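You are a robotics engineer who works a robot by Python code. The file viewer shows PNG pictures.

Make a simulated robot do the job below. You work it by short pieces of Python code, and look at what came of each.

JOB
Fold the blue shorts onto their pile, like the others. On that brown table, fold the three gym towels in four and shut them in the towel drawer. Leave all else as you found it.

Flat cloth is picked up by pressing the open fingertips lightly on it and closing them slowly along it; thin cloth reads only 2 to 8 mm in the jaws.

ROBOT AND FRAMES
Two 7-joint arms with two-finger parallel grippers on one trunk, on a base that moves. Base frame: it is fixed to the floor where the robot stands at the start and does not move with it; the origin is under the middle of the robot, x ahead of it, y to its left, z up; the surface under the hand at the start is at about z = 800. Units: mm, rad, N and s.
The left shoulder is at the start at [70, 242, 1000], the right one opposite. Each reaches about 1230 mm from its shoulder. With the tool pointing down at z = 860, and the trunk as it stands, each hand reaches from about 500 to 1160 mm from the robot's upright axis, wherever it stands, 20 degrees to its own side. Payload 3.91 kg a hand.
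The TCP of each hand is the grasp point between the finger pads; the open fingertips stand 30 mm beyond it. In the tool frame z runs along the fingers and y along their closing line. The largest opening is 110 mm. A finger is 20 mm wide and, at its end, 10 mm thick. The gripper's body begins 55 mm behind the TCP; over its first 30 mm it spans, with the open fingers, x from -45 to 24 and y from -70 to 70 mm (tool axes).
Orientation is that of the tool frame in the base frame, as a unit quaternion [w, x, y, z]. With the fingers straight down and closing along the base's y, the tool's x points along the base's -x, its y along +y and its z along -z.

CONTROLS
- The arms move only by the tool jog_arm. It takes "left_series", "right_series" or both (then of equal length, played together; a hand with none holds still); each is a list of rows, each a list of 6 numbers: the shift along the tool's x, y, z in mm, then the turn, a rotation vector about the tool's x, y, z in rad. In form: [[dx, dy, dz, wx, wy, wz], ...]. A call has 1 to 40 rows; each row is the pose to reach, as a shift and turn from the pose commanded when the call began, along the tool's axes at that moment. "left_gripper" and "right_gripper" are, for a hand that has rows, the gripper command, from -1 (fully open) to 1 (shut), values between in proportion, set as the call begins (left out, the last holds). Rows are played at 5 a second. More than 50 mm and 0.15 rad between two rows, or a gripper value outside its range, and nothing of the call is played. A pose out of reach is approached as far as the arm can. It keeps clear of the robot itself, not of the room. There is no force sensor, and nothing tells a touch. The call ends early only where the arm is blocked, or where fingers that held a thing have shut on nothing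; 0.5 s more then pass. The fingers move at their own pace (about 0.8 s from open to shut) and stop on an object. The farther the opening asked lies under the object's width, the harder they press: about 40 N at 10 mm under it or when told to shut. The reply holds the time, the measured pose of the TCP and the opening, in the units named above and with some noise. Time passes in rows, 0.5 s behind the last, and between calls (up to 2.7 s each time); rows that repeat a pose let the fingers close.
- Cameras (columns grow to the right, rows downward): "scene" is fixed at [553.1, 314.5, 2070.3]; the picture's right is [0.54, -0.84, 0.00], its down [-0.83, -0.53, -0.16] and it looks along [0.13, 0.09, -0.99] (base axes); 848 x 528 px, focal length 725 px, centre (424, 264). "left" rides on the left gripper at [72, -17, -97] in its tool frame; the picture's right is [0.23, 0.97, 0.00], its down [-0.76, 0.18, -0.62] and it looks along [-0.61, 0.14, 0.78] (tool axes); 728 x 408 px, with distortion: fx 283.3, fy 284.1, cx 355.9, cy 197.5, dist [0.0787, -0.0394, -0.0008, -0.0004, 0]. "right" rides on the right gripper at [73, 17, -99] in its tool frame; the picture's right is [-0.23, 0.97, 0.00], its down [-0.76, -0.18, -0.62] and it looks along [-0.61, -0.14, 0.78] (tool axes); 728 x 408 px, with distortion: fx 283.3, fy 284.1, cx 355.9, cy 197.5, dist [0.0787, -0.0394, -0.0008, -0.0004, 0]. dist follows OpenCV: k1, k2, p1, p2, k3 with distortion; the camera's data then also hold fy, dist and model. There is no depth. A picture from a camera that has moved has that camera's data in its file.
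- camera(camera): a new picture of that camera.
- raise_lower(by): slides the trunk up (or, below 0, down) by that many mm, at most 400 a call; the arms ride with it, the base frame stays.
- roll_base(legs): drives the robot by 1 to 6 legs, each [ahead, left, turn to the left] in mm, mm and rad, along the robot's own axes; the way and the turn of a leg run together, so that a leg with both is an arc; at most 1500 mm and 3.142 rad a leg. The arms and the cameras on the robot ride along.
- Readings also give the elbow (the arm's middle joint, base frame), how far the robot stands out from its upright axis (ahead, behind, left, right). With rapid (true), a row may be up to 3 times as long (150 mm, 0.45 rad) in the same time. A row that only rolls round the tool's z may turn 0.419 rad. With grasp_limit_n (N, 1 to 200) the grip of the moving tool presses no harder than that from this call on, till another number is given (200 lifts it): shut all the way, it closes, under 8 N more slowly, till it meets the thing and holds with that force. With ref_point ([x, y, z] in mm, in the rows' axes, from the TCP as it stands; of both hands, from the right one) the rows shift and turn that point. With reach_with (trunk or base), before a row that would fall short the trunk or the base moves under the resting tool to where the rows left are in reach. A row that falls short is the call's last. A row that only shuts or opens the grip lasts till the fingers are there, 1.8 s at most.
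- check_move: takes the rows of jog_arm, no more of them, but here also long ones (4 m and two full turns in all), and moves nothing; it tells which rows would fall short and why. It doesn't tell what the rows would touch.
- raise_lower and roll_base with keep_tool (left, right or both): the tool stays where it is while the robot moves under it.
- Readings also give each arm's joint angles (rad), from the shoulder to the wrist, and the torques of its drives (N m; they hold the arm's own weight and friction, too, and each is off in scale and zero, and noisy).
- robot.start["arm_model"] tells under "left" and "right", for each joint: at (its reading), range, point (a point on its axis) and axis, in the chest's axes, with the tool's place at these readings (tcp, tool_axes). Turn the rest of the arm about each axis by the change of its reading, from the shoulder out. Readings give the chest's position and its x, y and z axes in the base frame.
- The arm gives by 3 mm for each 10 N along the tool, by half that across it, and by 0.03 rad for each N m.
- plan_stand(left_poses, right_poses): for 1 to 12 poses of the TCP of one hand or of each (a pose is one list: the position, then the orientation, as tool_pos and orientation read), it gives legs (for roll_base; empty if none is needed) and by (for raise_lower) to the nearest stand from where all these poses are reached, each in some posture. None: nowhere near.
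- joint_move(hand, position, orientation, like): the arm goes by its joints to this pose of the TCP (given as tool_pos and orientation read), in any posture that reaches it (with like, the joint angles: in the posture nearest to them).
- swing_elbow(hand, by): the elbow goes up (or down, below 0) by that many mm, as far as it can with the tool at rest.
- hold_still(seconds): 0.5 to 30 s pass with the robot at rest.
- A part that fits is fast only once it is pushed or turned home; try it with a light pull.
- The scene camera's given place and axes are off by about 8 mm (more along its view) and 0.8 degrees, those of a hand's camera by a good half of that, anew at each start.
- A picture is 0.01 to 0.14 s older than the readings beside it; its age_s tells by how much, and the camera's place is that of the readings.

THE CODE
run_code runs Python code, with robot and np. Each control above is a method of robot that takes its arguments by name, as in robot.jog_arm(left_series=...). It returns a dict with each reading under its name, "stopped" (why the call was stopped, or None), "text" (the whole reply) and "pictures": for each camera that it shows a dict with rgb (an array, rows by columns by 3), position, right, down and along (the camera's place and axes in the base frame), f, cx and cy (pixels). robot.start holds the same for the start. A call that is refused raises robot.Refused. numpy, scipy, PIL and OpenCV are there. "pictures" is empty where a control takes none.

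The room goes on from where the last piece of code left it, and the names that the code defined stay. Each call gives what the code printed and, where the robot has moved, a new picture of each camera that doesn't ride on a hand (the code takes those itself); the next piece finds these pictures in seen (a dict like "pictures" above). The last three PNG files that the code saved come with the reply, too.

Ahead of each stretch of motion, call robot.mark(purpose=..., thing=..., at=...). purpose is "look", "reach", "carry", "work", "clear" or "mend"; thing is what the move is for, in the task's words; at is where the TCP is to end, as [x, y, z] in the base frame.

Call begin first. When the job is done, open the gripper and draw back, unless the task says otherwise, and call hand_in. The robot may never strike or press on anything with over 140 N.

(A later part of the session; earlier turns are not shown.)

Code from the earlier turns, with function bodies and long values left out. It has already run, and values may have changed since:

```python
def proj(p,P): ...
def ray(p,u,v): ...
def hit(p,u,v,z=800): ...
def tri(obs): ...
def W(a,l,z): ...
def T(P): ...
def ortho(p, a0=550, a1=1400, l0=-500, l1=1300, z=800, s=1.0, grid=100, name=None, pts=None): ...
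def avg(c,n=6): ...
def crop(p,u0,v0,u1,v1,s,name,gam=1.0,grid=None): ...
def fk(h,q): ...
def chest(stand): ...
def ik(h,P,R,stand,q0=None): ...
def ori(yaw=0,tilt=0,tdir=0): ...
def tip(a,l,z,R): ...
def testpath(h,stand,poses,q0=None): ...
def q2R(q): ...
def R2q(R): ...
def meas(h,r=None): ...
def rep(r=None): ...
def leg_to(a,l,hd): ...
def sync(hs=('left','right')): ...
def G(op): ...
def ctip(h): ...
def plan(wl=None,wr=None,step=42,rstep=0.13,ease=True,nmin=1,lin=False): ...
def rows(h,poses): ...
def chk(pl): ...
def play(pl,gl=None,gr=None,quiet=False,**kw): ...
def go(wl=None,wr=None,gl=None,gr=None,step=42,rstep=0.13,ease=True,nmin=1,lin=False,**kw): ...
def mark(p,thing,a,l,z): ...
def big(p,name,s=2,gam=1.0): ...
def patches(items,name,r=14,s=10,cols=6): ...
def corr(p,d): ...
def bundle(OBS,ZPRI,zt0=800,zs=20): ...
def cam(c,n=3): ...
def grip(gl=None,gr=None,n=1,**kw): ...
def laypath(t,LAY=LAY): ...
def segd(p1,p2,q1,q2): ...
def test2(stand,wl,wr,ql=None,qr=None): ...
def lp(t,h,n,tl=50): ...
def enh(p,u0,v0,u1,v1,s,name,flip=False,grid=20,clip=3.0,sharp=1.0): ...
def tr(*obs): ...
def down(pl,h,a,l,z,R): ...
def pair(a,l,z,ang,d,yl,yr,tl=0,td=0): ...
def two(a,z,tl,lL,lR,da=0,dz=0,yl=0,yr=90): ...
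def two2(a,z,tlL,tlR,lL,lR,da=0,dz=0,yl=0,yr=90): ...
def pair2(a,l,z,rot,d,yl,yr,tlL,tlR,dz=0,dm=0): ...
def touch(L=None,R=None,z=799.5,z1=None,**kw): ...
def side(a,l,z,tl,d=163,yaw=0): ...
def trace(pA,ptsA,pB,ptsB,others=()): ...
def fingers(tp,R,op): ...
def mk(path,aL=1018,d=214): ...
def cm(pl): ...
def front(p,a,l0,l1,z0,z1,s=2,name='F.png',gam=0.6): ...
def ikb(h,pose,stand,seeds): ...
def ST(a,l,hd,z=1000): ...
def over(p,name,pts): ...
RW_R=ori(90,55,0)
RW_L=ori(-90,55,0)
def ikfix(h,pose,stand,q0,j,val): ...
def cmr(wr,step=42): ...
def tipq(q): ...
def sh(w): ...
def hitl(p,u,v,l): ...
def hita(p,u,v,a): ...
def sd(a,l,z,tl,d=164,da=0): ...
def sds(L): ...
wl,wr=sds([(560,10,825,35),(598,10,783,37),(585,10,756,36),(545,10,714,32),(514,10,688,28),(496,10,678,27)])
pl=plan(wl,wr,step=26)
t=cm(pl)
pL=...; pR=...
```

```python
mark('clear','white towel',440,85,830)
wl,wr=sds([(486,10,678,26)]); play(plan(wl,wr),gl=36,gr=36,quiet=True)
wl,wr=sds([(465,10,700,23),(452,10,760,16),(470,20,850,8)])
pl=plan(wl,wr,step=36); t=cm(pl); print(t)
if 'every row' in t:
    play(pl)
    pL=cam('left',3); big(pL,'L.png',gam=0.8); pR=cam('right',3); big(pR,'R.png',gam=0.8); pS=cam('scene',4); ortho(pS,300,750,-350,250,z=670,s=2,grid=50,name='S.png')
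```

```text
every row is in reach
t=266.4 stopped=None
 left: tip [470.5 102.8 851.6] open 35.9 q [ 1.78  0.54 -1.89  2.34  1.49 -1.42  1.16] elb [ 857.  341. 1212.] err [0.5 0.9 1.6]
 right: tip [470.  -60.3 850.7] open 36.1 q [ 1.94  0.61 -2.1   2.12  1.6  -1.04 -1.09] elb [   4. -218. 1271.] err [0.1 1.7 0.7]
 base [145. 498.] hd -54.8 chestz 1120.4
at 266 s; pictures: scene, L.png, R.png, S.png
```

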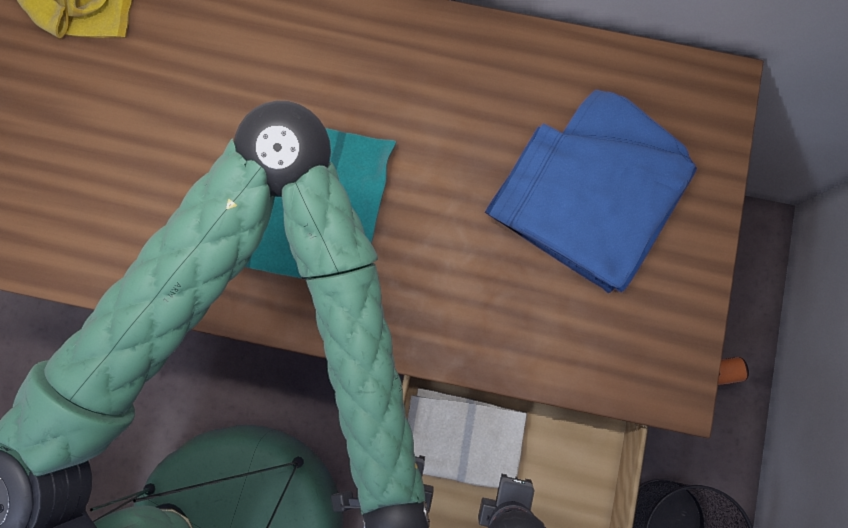

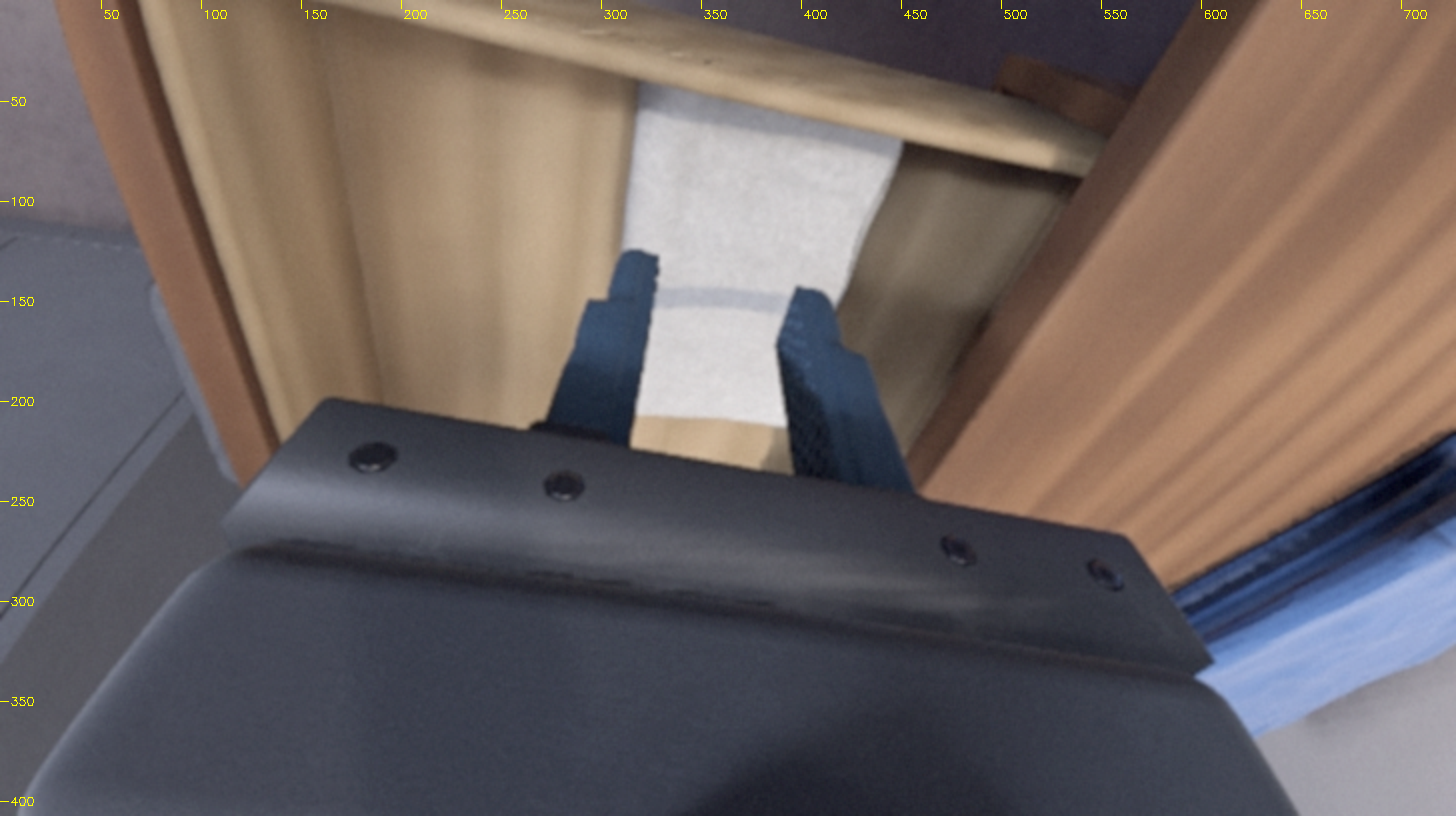

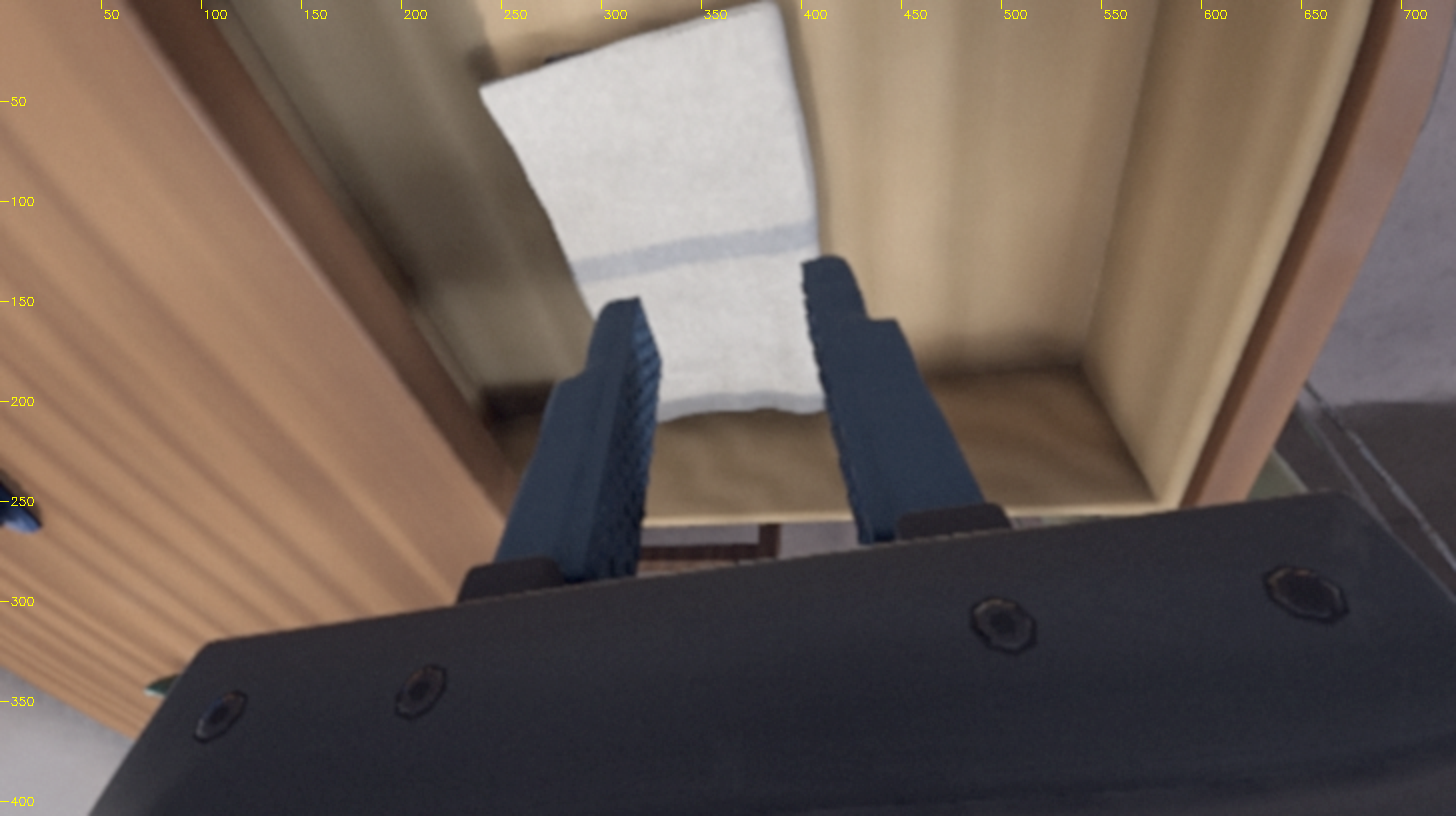

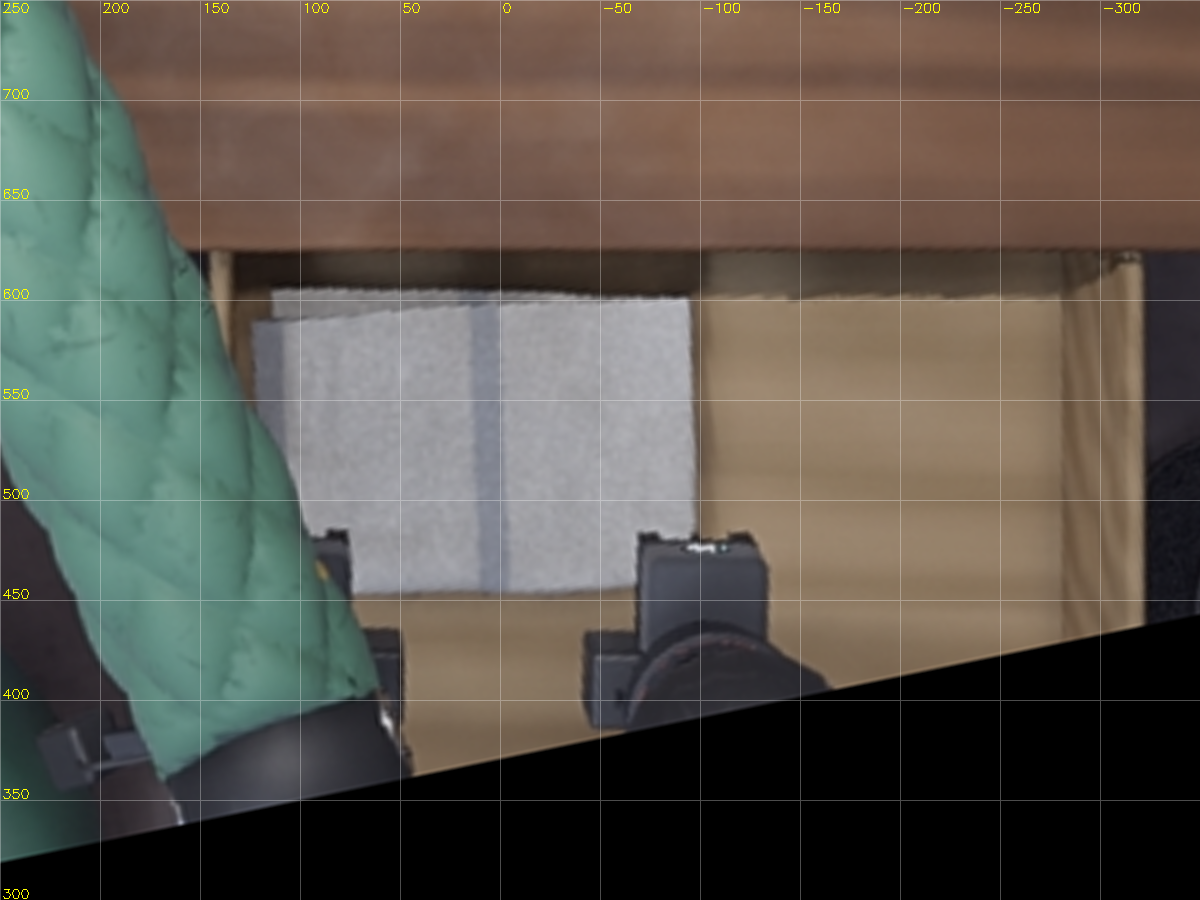

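```python
wl,wr=sds([(560,80,880,4,163),(760,260,885,0,163),(875,345,860,0,163),(889,353.5,835,0,163),(889,353.5,815,0,163)])
pl=plan(wl,wr); down(pl,'left',889,435,803,ori(-90)); down(pl,'right',889,272,803,ori(90))
print(len(pl['left']),robot.check_move(**{h+'_series':rows(h,p[:40]) for h,p in pl.items()})['text'])
```

```text
16 every row is in reach
at 266 s; pictures: scene
```

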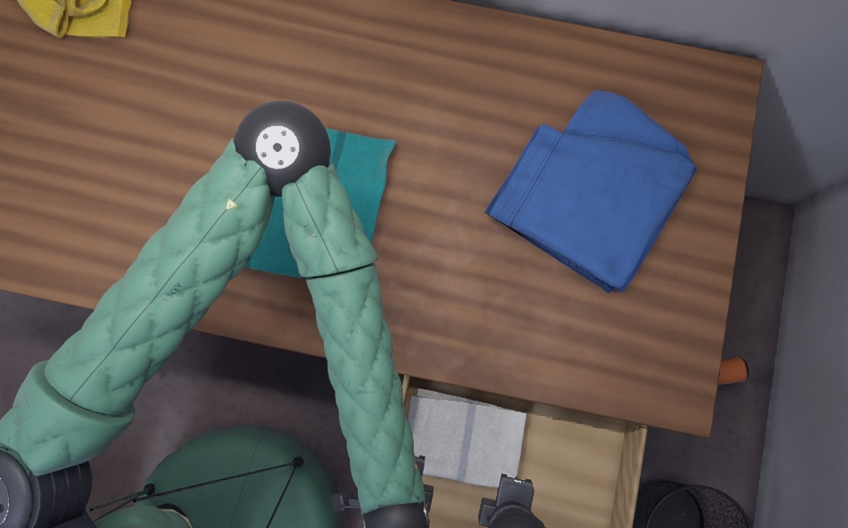

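```python
wl,wr=sds([(560,80,880,4,163),(760,260,885,0,161),(870,340,868,0,160),(889,352,842,0,160)])
pl=plan(wl,wr); t=cm(pl); print(t)
if 'every row' in t:
    mark('reach','teal towel',889,432,803)
    play(pl,gl=56,gr=56)
    pL=cam('left',3); big(pL,'L.png',gam=0.8); pR=cam('right',3); big(pR,'R.png',gam=0.8)
    a_=ortho(pL,700,1080,200,520,z=807,s=2.5,grid=0); b_=ortho(pR,700,1080,200,520,z=807,s=2.5,grid=0)
    ortho(pL,700,1080,200,520,z=807,s=2.5,grid=20,name='S.png')
```

```text
every row is in reach
t=271.9 stopped=None
 left: tip [889.7 431.5 842.9] open 55.9 q [ 1.94  1.72 -2.02  2.24  1.47 -1.53 -0.09] elb [ 799.  928. 1091.] err [ 0.7 -0.4  0.9]
 right: tip [888.  273.7 842.3] open 56.2 q [ 1.53 -0.34 -1.63  1.23  1.54 -1.51 -0.96] elb [ 447.   21. 1100.] err [-1.   1.7  0.3]
 base [145. 498.] hd -54.8 chestz 1122.9
at 272 s; pictures: scene, L.png, R.png, S.png
```

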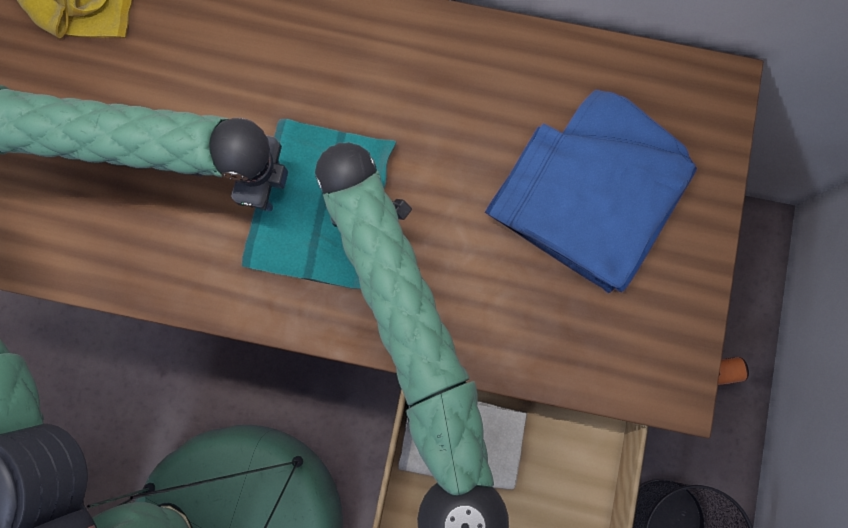

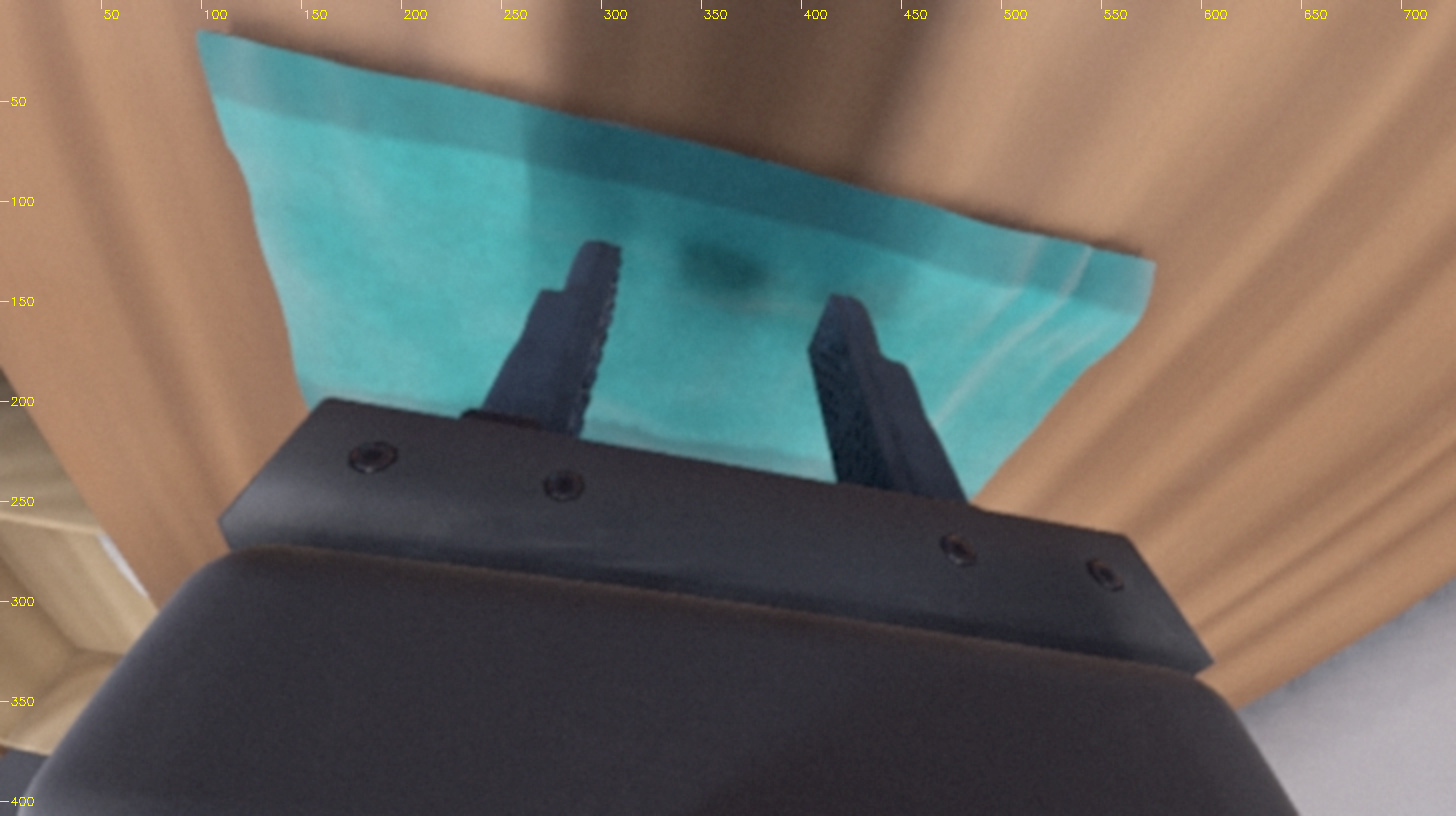

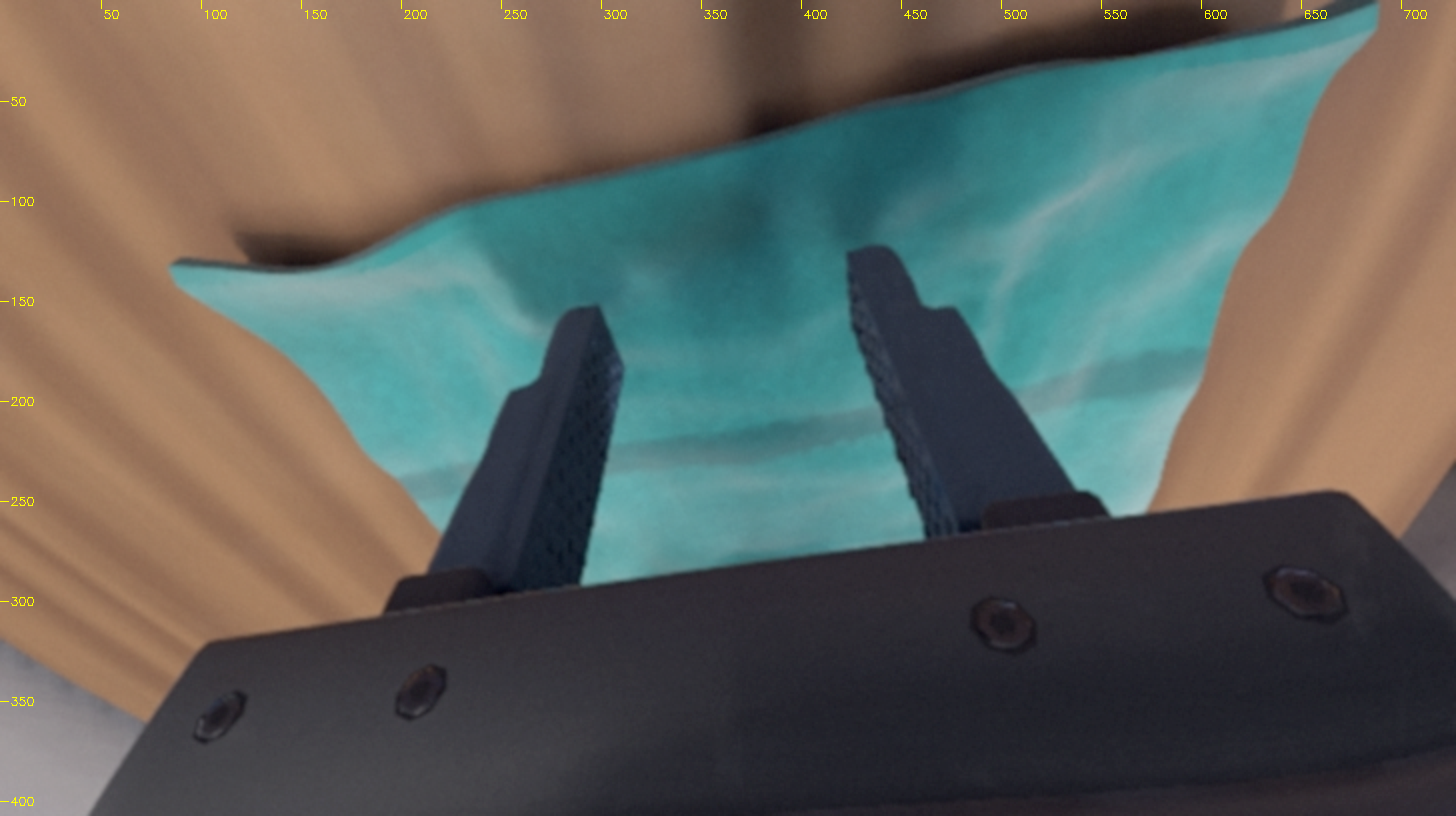

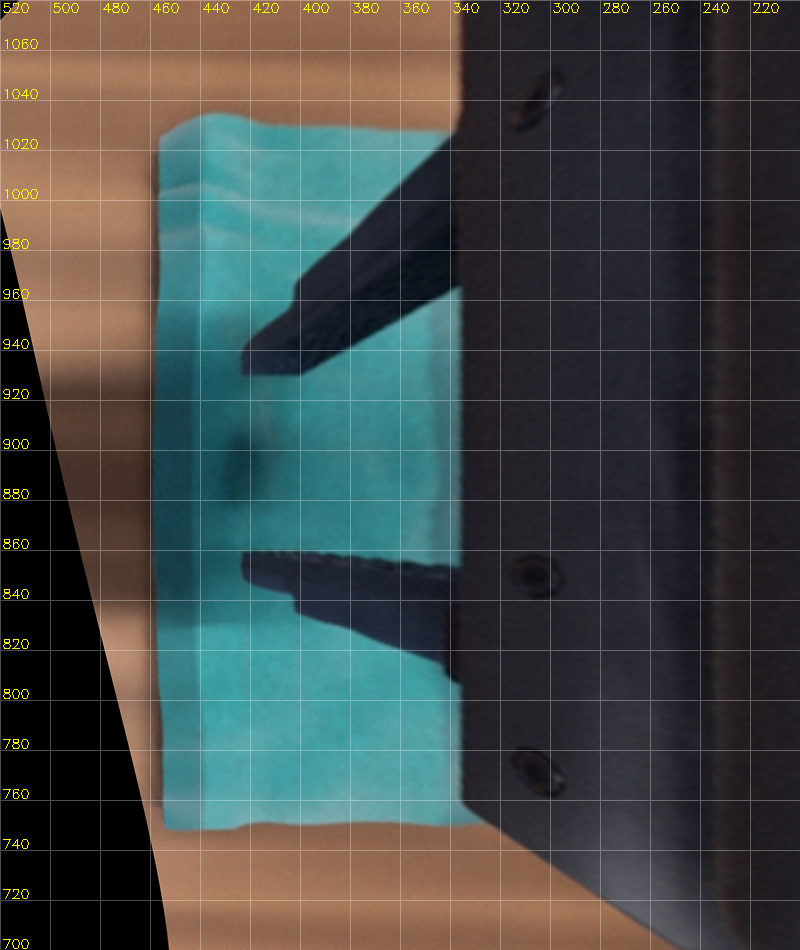

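```python
touch(L=(889,430,ori(-90)),R=(889,272,ori(90)),z=803,z1=816)
mark('work','teal towel',889,430,803)
grip(gl=0,gr=0,grasp_limit_n=30)
pL=cam('left',3); enh(pL,200,30,520,260,4,'L.png'); pR=cam('right',3); enh(pR,200,30,520,260,4,'R.png')
```

```text
t=272.8 stopped=None
 left: tip [889.5 428.8 806.3] open 55.6 q [ 1.88  1.7  -2.05  2.22  1.42 -1.45 -0.08] elb [ 803.  922. 1096.] err [ 0.5 -1.   3.3]
 right: tip [887.7 273.6 806.7] open 56.2 q [ 1.48 -0.34 -1.66  1.21  1.51 -1.48 -0.96] elb [ 447.   24. 1078.] err [-1.3  1.6  3.7]
 base [145. 498.] hd -54.8 chestz 1123.2
t=275.1 stopped=None
 left: tip [889.8 429.1 806.5] open 9.1 q [ 1.87  1.7  -2.05  2.22  1.43 -1.45 -0.08] elb [ 804.  922. 1096.] err [ 0.9 -0.8  3.5]
 right: tip [888.2 274.3 807.5] open 9.4 q [ 1.48 -0.34 -1.66  1.21  1.51 -1.48 -0.97] elb [ 447.   24. 1077.] err [-0.9  2.2  4.5]
 base [145. 498.] hd -54.8 chestz 1123.0
at 275 s; pictures: scene, L.png, R.png
```

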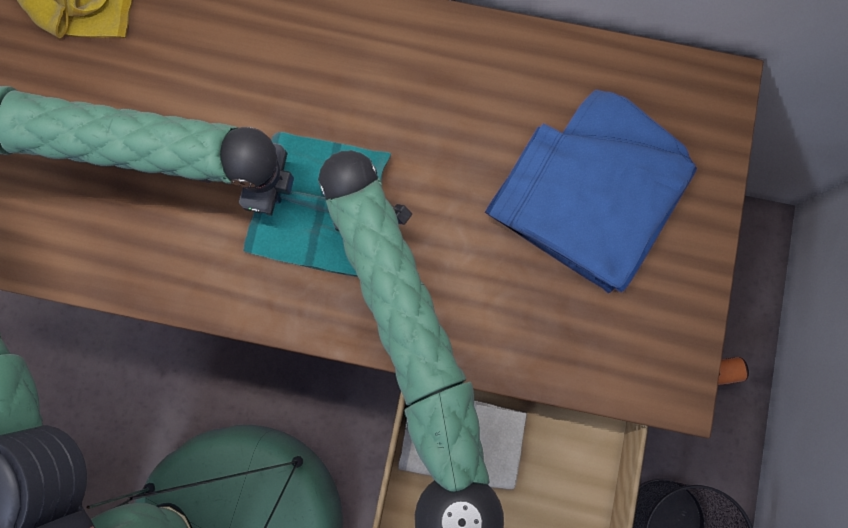

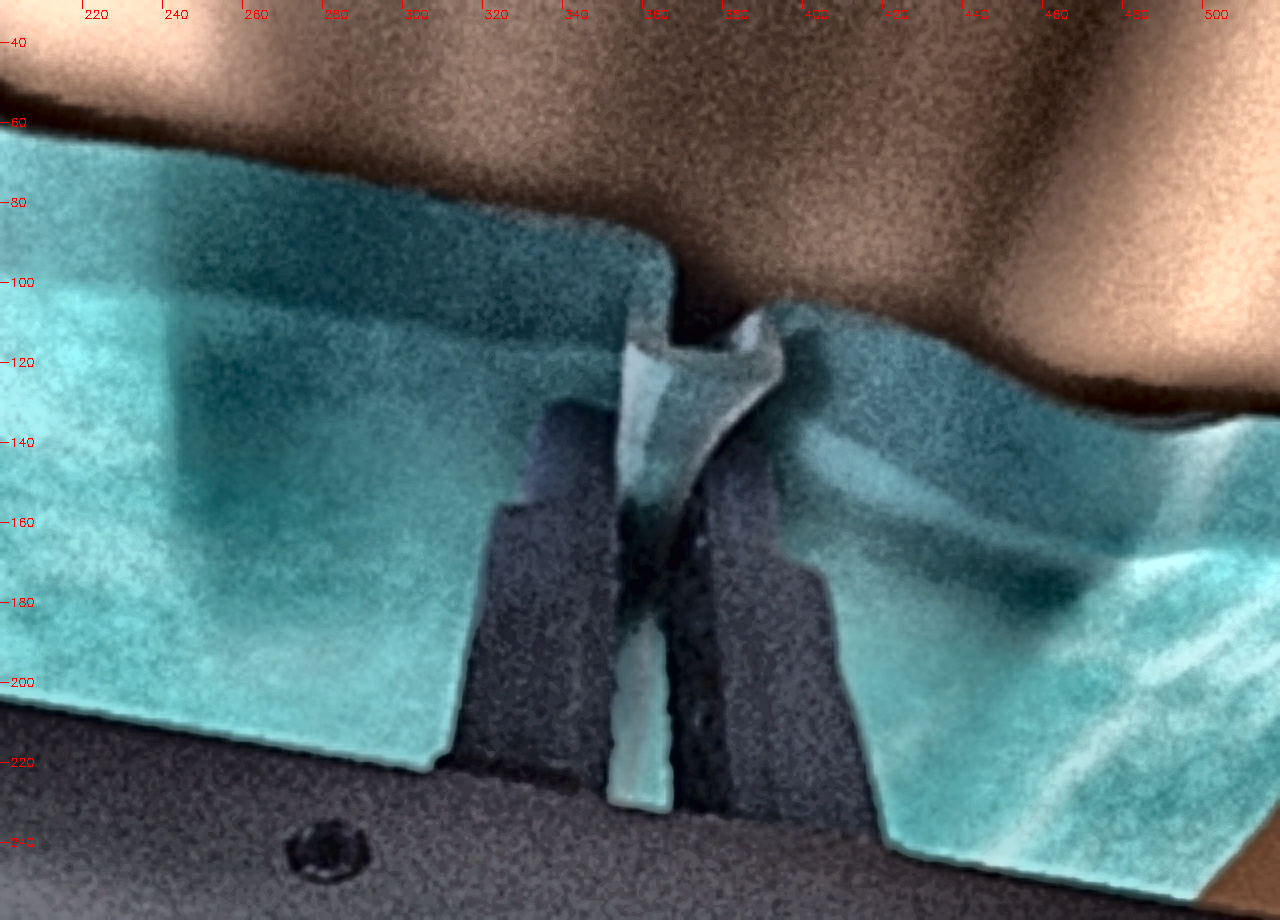

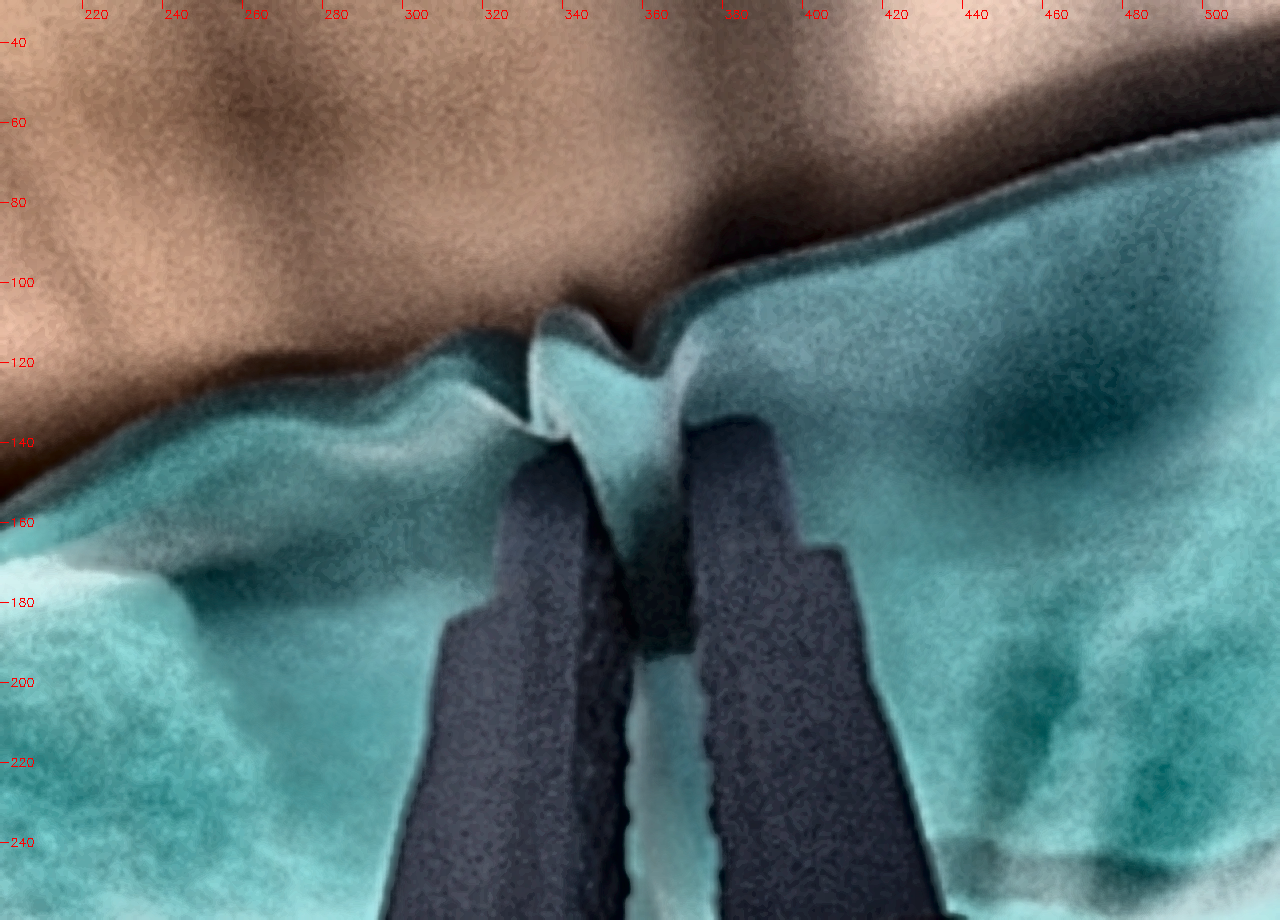

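```python
wl,wr=sds([(889,351,850,0,158),(875,340,940,0,158),(770,255,975,0,158),(570,85,955,0,158),(430,10,890,-8,158),(385,5,840,-14,158)])
pl=plan(wl,wr,step=40); t=cm(pl); print(len(pl['left']),t)
if 'every row' in t:
    mark('carry','teal towel',435,84,684)
    play(pl)
    pL=cam('left',2); big(pL,'L.png',gam=0.8); pR=cam('right',2); big(pR,'R.png',gam=0.8)
```

```text
21 every row is in reach
t=280.5 stopped=None
 left: tip [384.3  82.7 842.1] open 8.8 q [ 1.69  0.53 -1.83  2.29  1.62 -1.13  1.1 ] elb [ 858.  330. 1170.] err [-0.7 -1.4  2.1]
 right: tip [385.3 -73.  841.1] open 8.1 q [ 1.52  0.72 -1.64  2.1   1.58 -1.72 -1.14] elb [ -35. -238. 1098.] err [0.2 1.  1.1]
 base [145. 498.] hd -54.8 chestz 1120.3
at 281 s; pictures: scene, L.png, R.png
```

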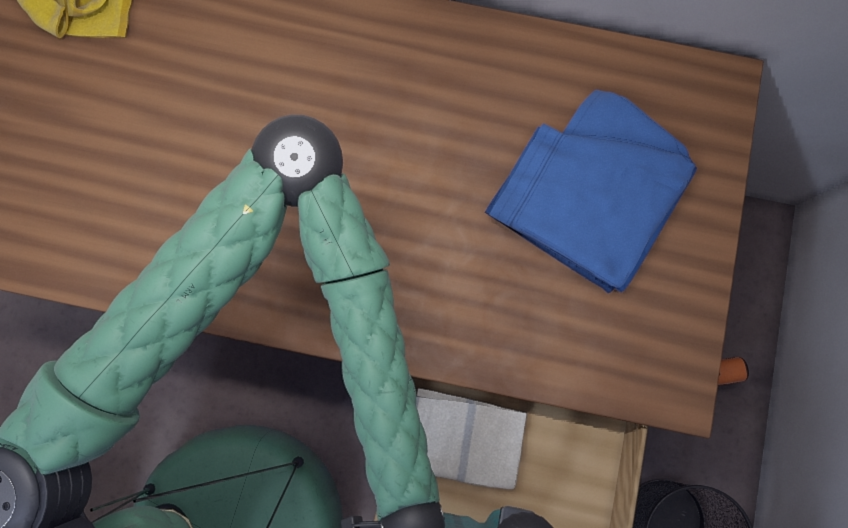

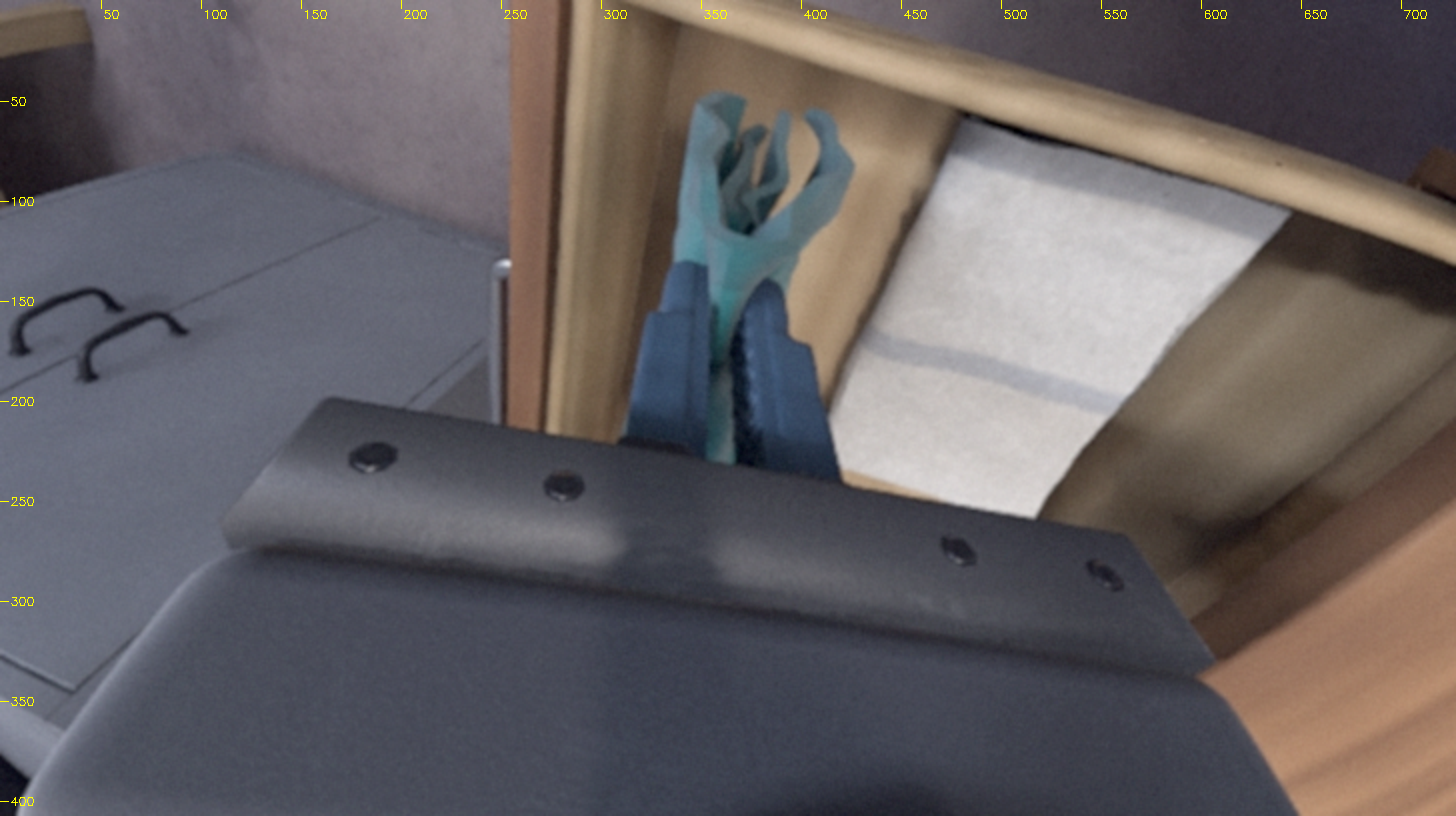

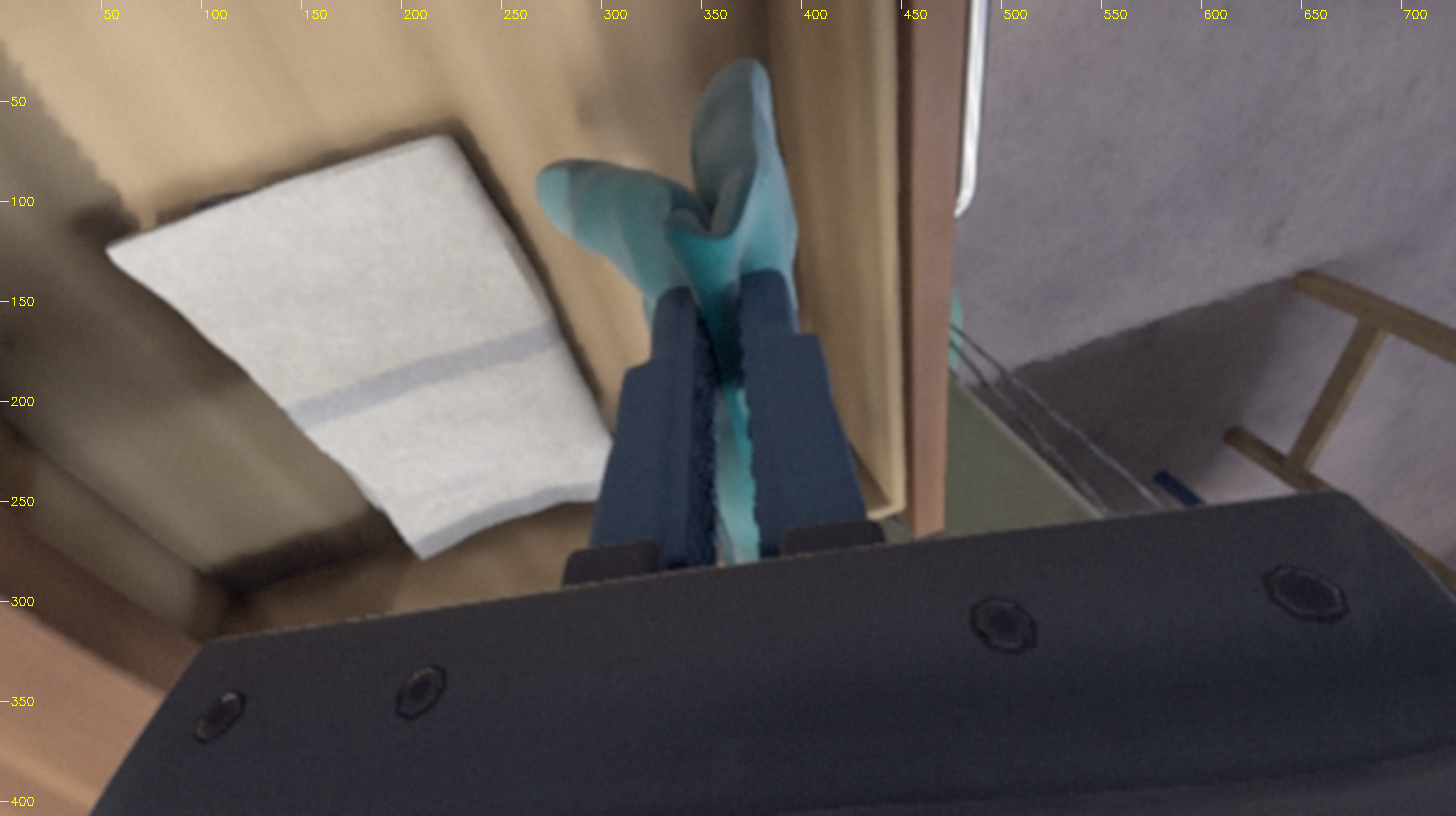

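```python
pL=cam('left',4); pR=cam('right',4)
enh(pL,300,20,460,180,6,'L.png',grid=10,clip=2); enh(pR,240,10,420,180,6,'R.png',grid=10,clip=2)
for uv in [(272,92),(285,82),(375,32),(350,60),(345,110)]: print('R',uv,hitl(pR,*uv,-100).round(0))
for uv in [(358,48),(377,63),(391,57),(407,56),(422,82),(370,116)]: print('L',uv,hitl(pL,*uv,110).round(0))
for uv in [(283,0),(273,215)]: print('front wall inner top',T(hit(pL,*uv,757)).round(0))
for uv in [(447,0),(447,255),(385,0),(400,130)]: print(T(hit(pR,*uv,757)).round(0),T(hit(pR,*uv,650)).round(0))
```

```text
R (272, 92) [ 419. -100.  795.]
R (285, 82) [ 411. -100.  783.]
R (375, 32) [ 339. -100.  724.]
R (350, 60) [ 372. -100.  779.]
R (345, 110) [ 390. -100.  850.]
L (358, 48) [352. 110. 745.]
L (377, 63) [372. 110. 770.]
L (391, 57) [377. 110. 739.]
L (407, 56) [388. 110. 717.]
L (422, 82) [405. 110. 781.]
L (370, 116) [387. 110. 862.]
front wall inner top [297. 125. 757.]
front wall inner top [300. -76. 757.]
[ 300. -110.  757.] [245. -94. 650.]
[306. 136. 757.] [255. 284. 650.]
[ 339. -120.  757.] [ 305. -109.  650.]
[341. -36. 757.] [308.  20. 650.]
at 281 s; pictures: L.png, R.png
```

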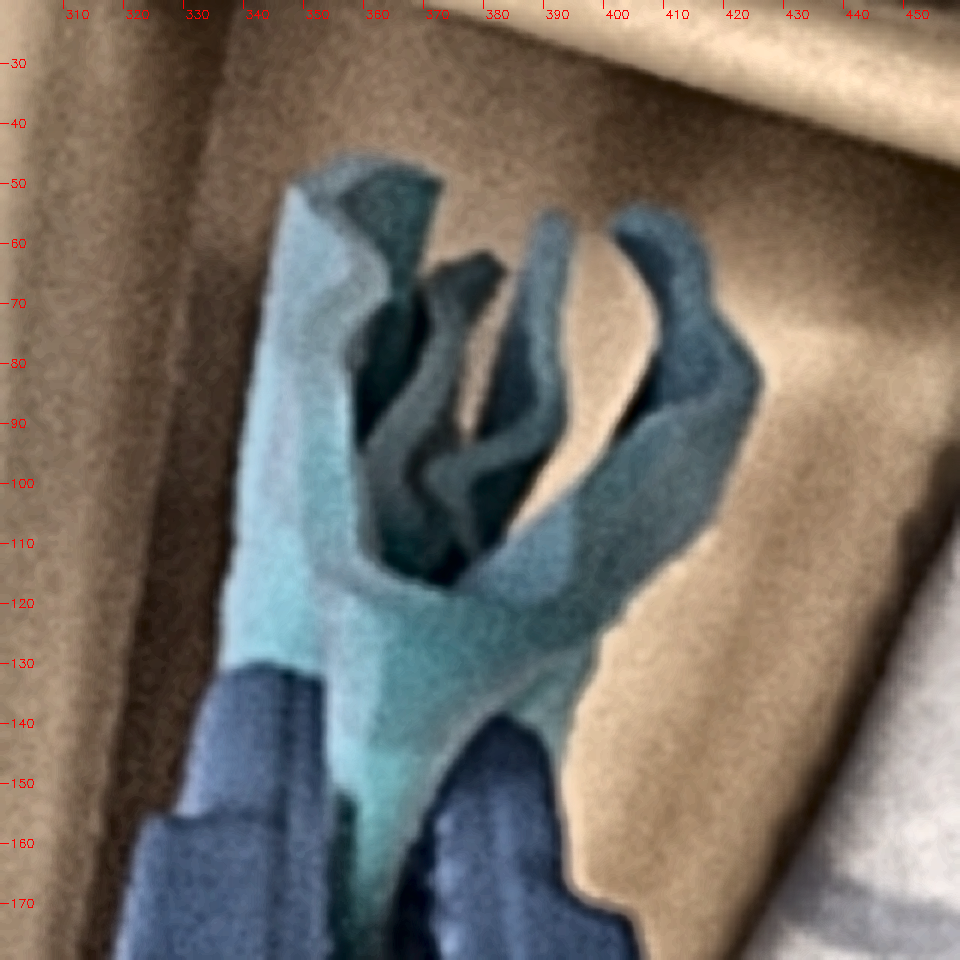

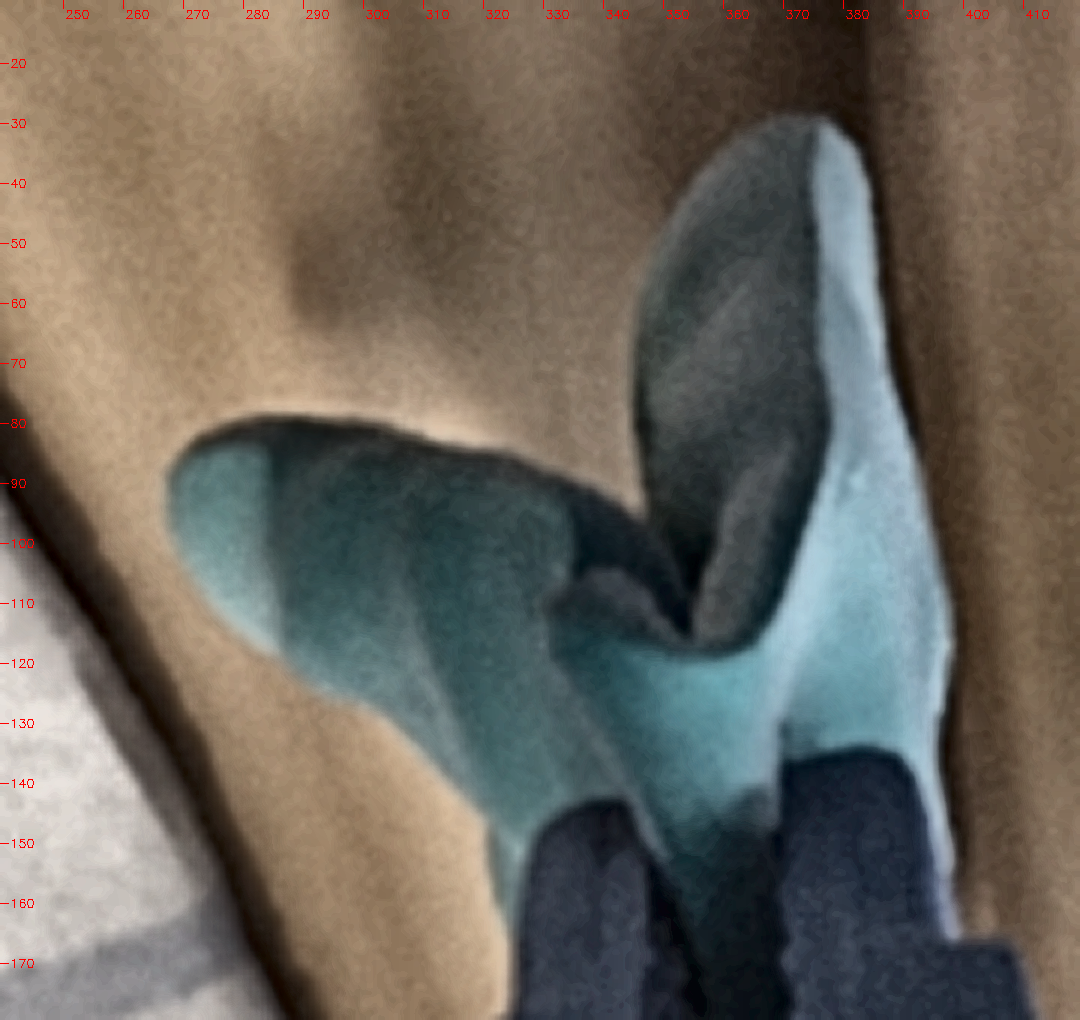

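```python
for T0 in (33,30,27):
    wl,wr=sds([(358,5,808,-T0+6,158),(328,5,781,-T0,158),(338,5,755,-T0,158),(380,5,714,-T0+2,158),(416,5,692,-28,158),(436,5,684,-27,158)])
    pl=plan(wl,wr,step=25); t=cm(pl); print(T0,len(pl['left']),t)
    if 'every row' in t: break
```

```text
33 11 every row is in reach
at 281 s; pictures: scene
```

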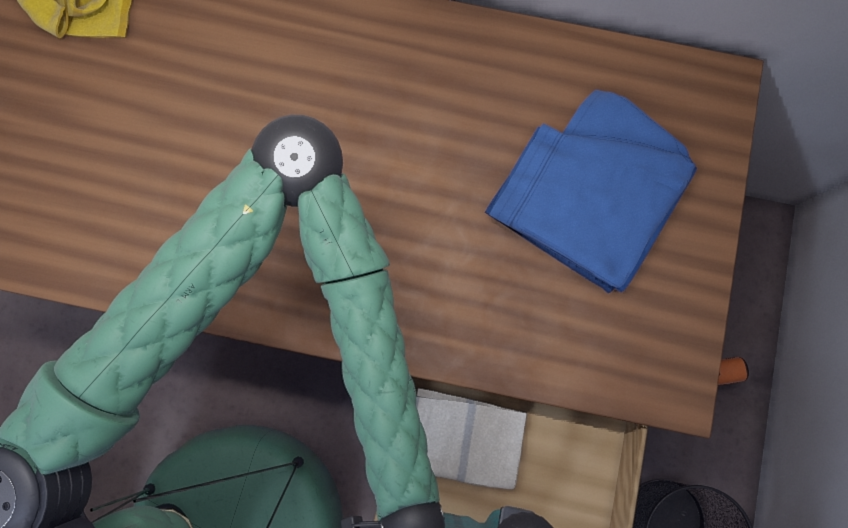

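```python
mark('carry','teal towel',436,84,684)
play(pl)
pL=cam('left',3); big(pL,'L.png',gam=0.7); pR=cam('right',3); big(pR,'R.png',gam=0.7)
```

```text
t=284.9 stopped=None
 left: tip [435.2  83.8 685.4] open 8.6 q [ 1.43  0.68 -1.91  2.14  1.57 -0.92  0.76] elb [ 887.  406. 1042.] err [-0.7 -0.2  1.4]
 right: tip [435.4 -72.8 684.9] open 7.8 q [ 1.53  0.47 -1.97  1.82  1.6  -1.61 -1.17] elb [  98. -226. 1084.] err [-0.5  1.3  0.9]
 base [145. 498.] hd -54.8 chestz 1117.6
at 285 s; pictures: scene, L.png, R.png
```

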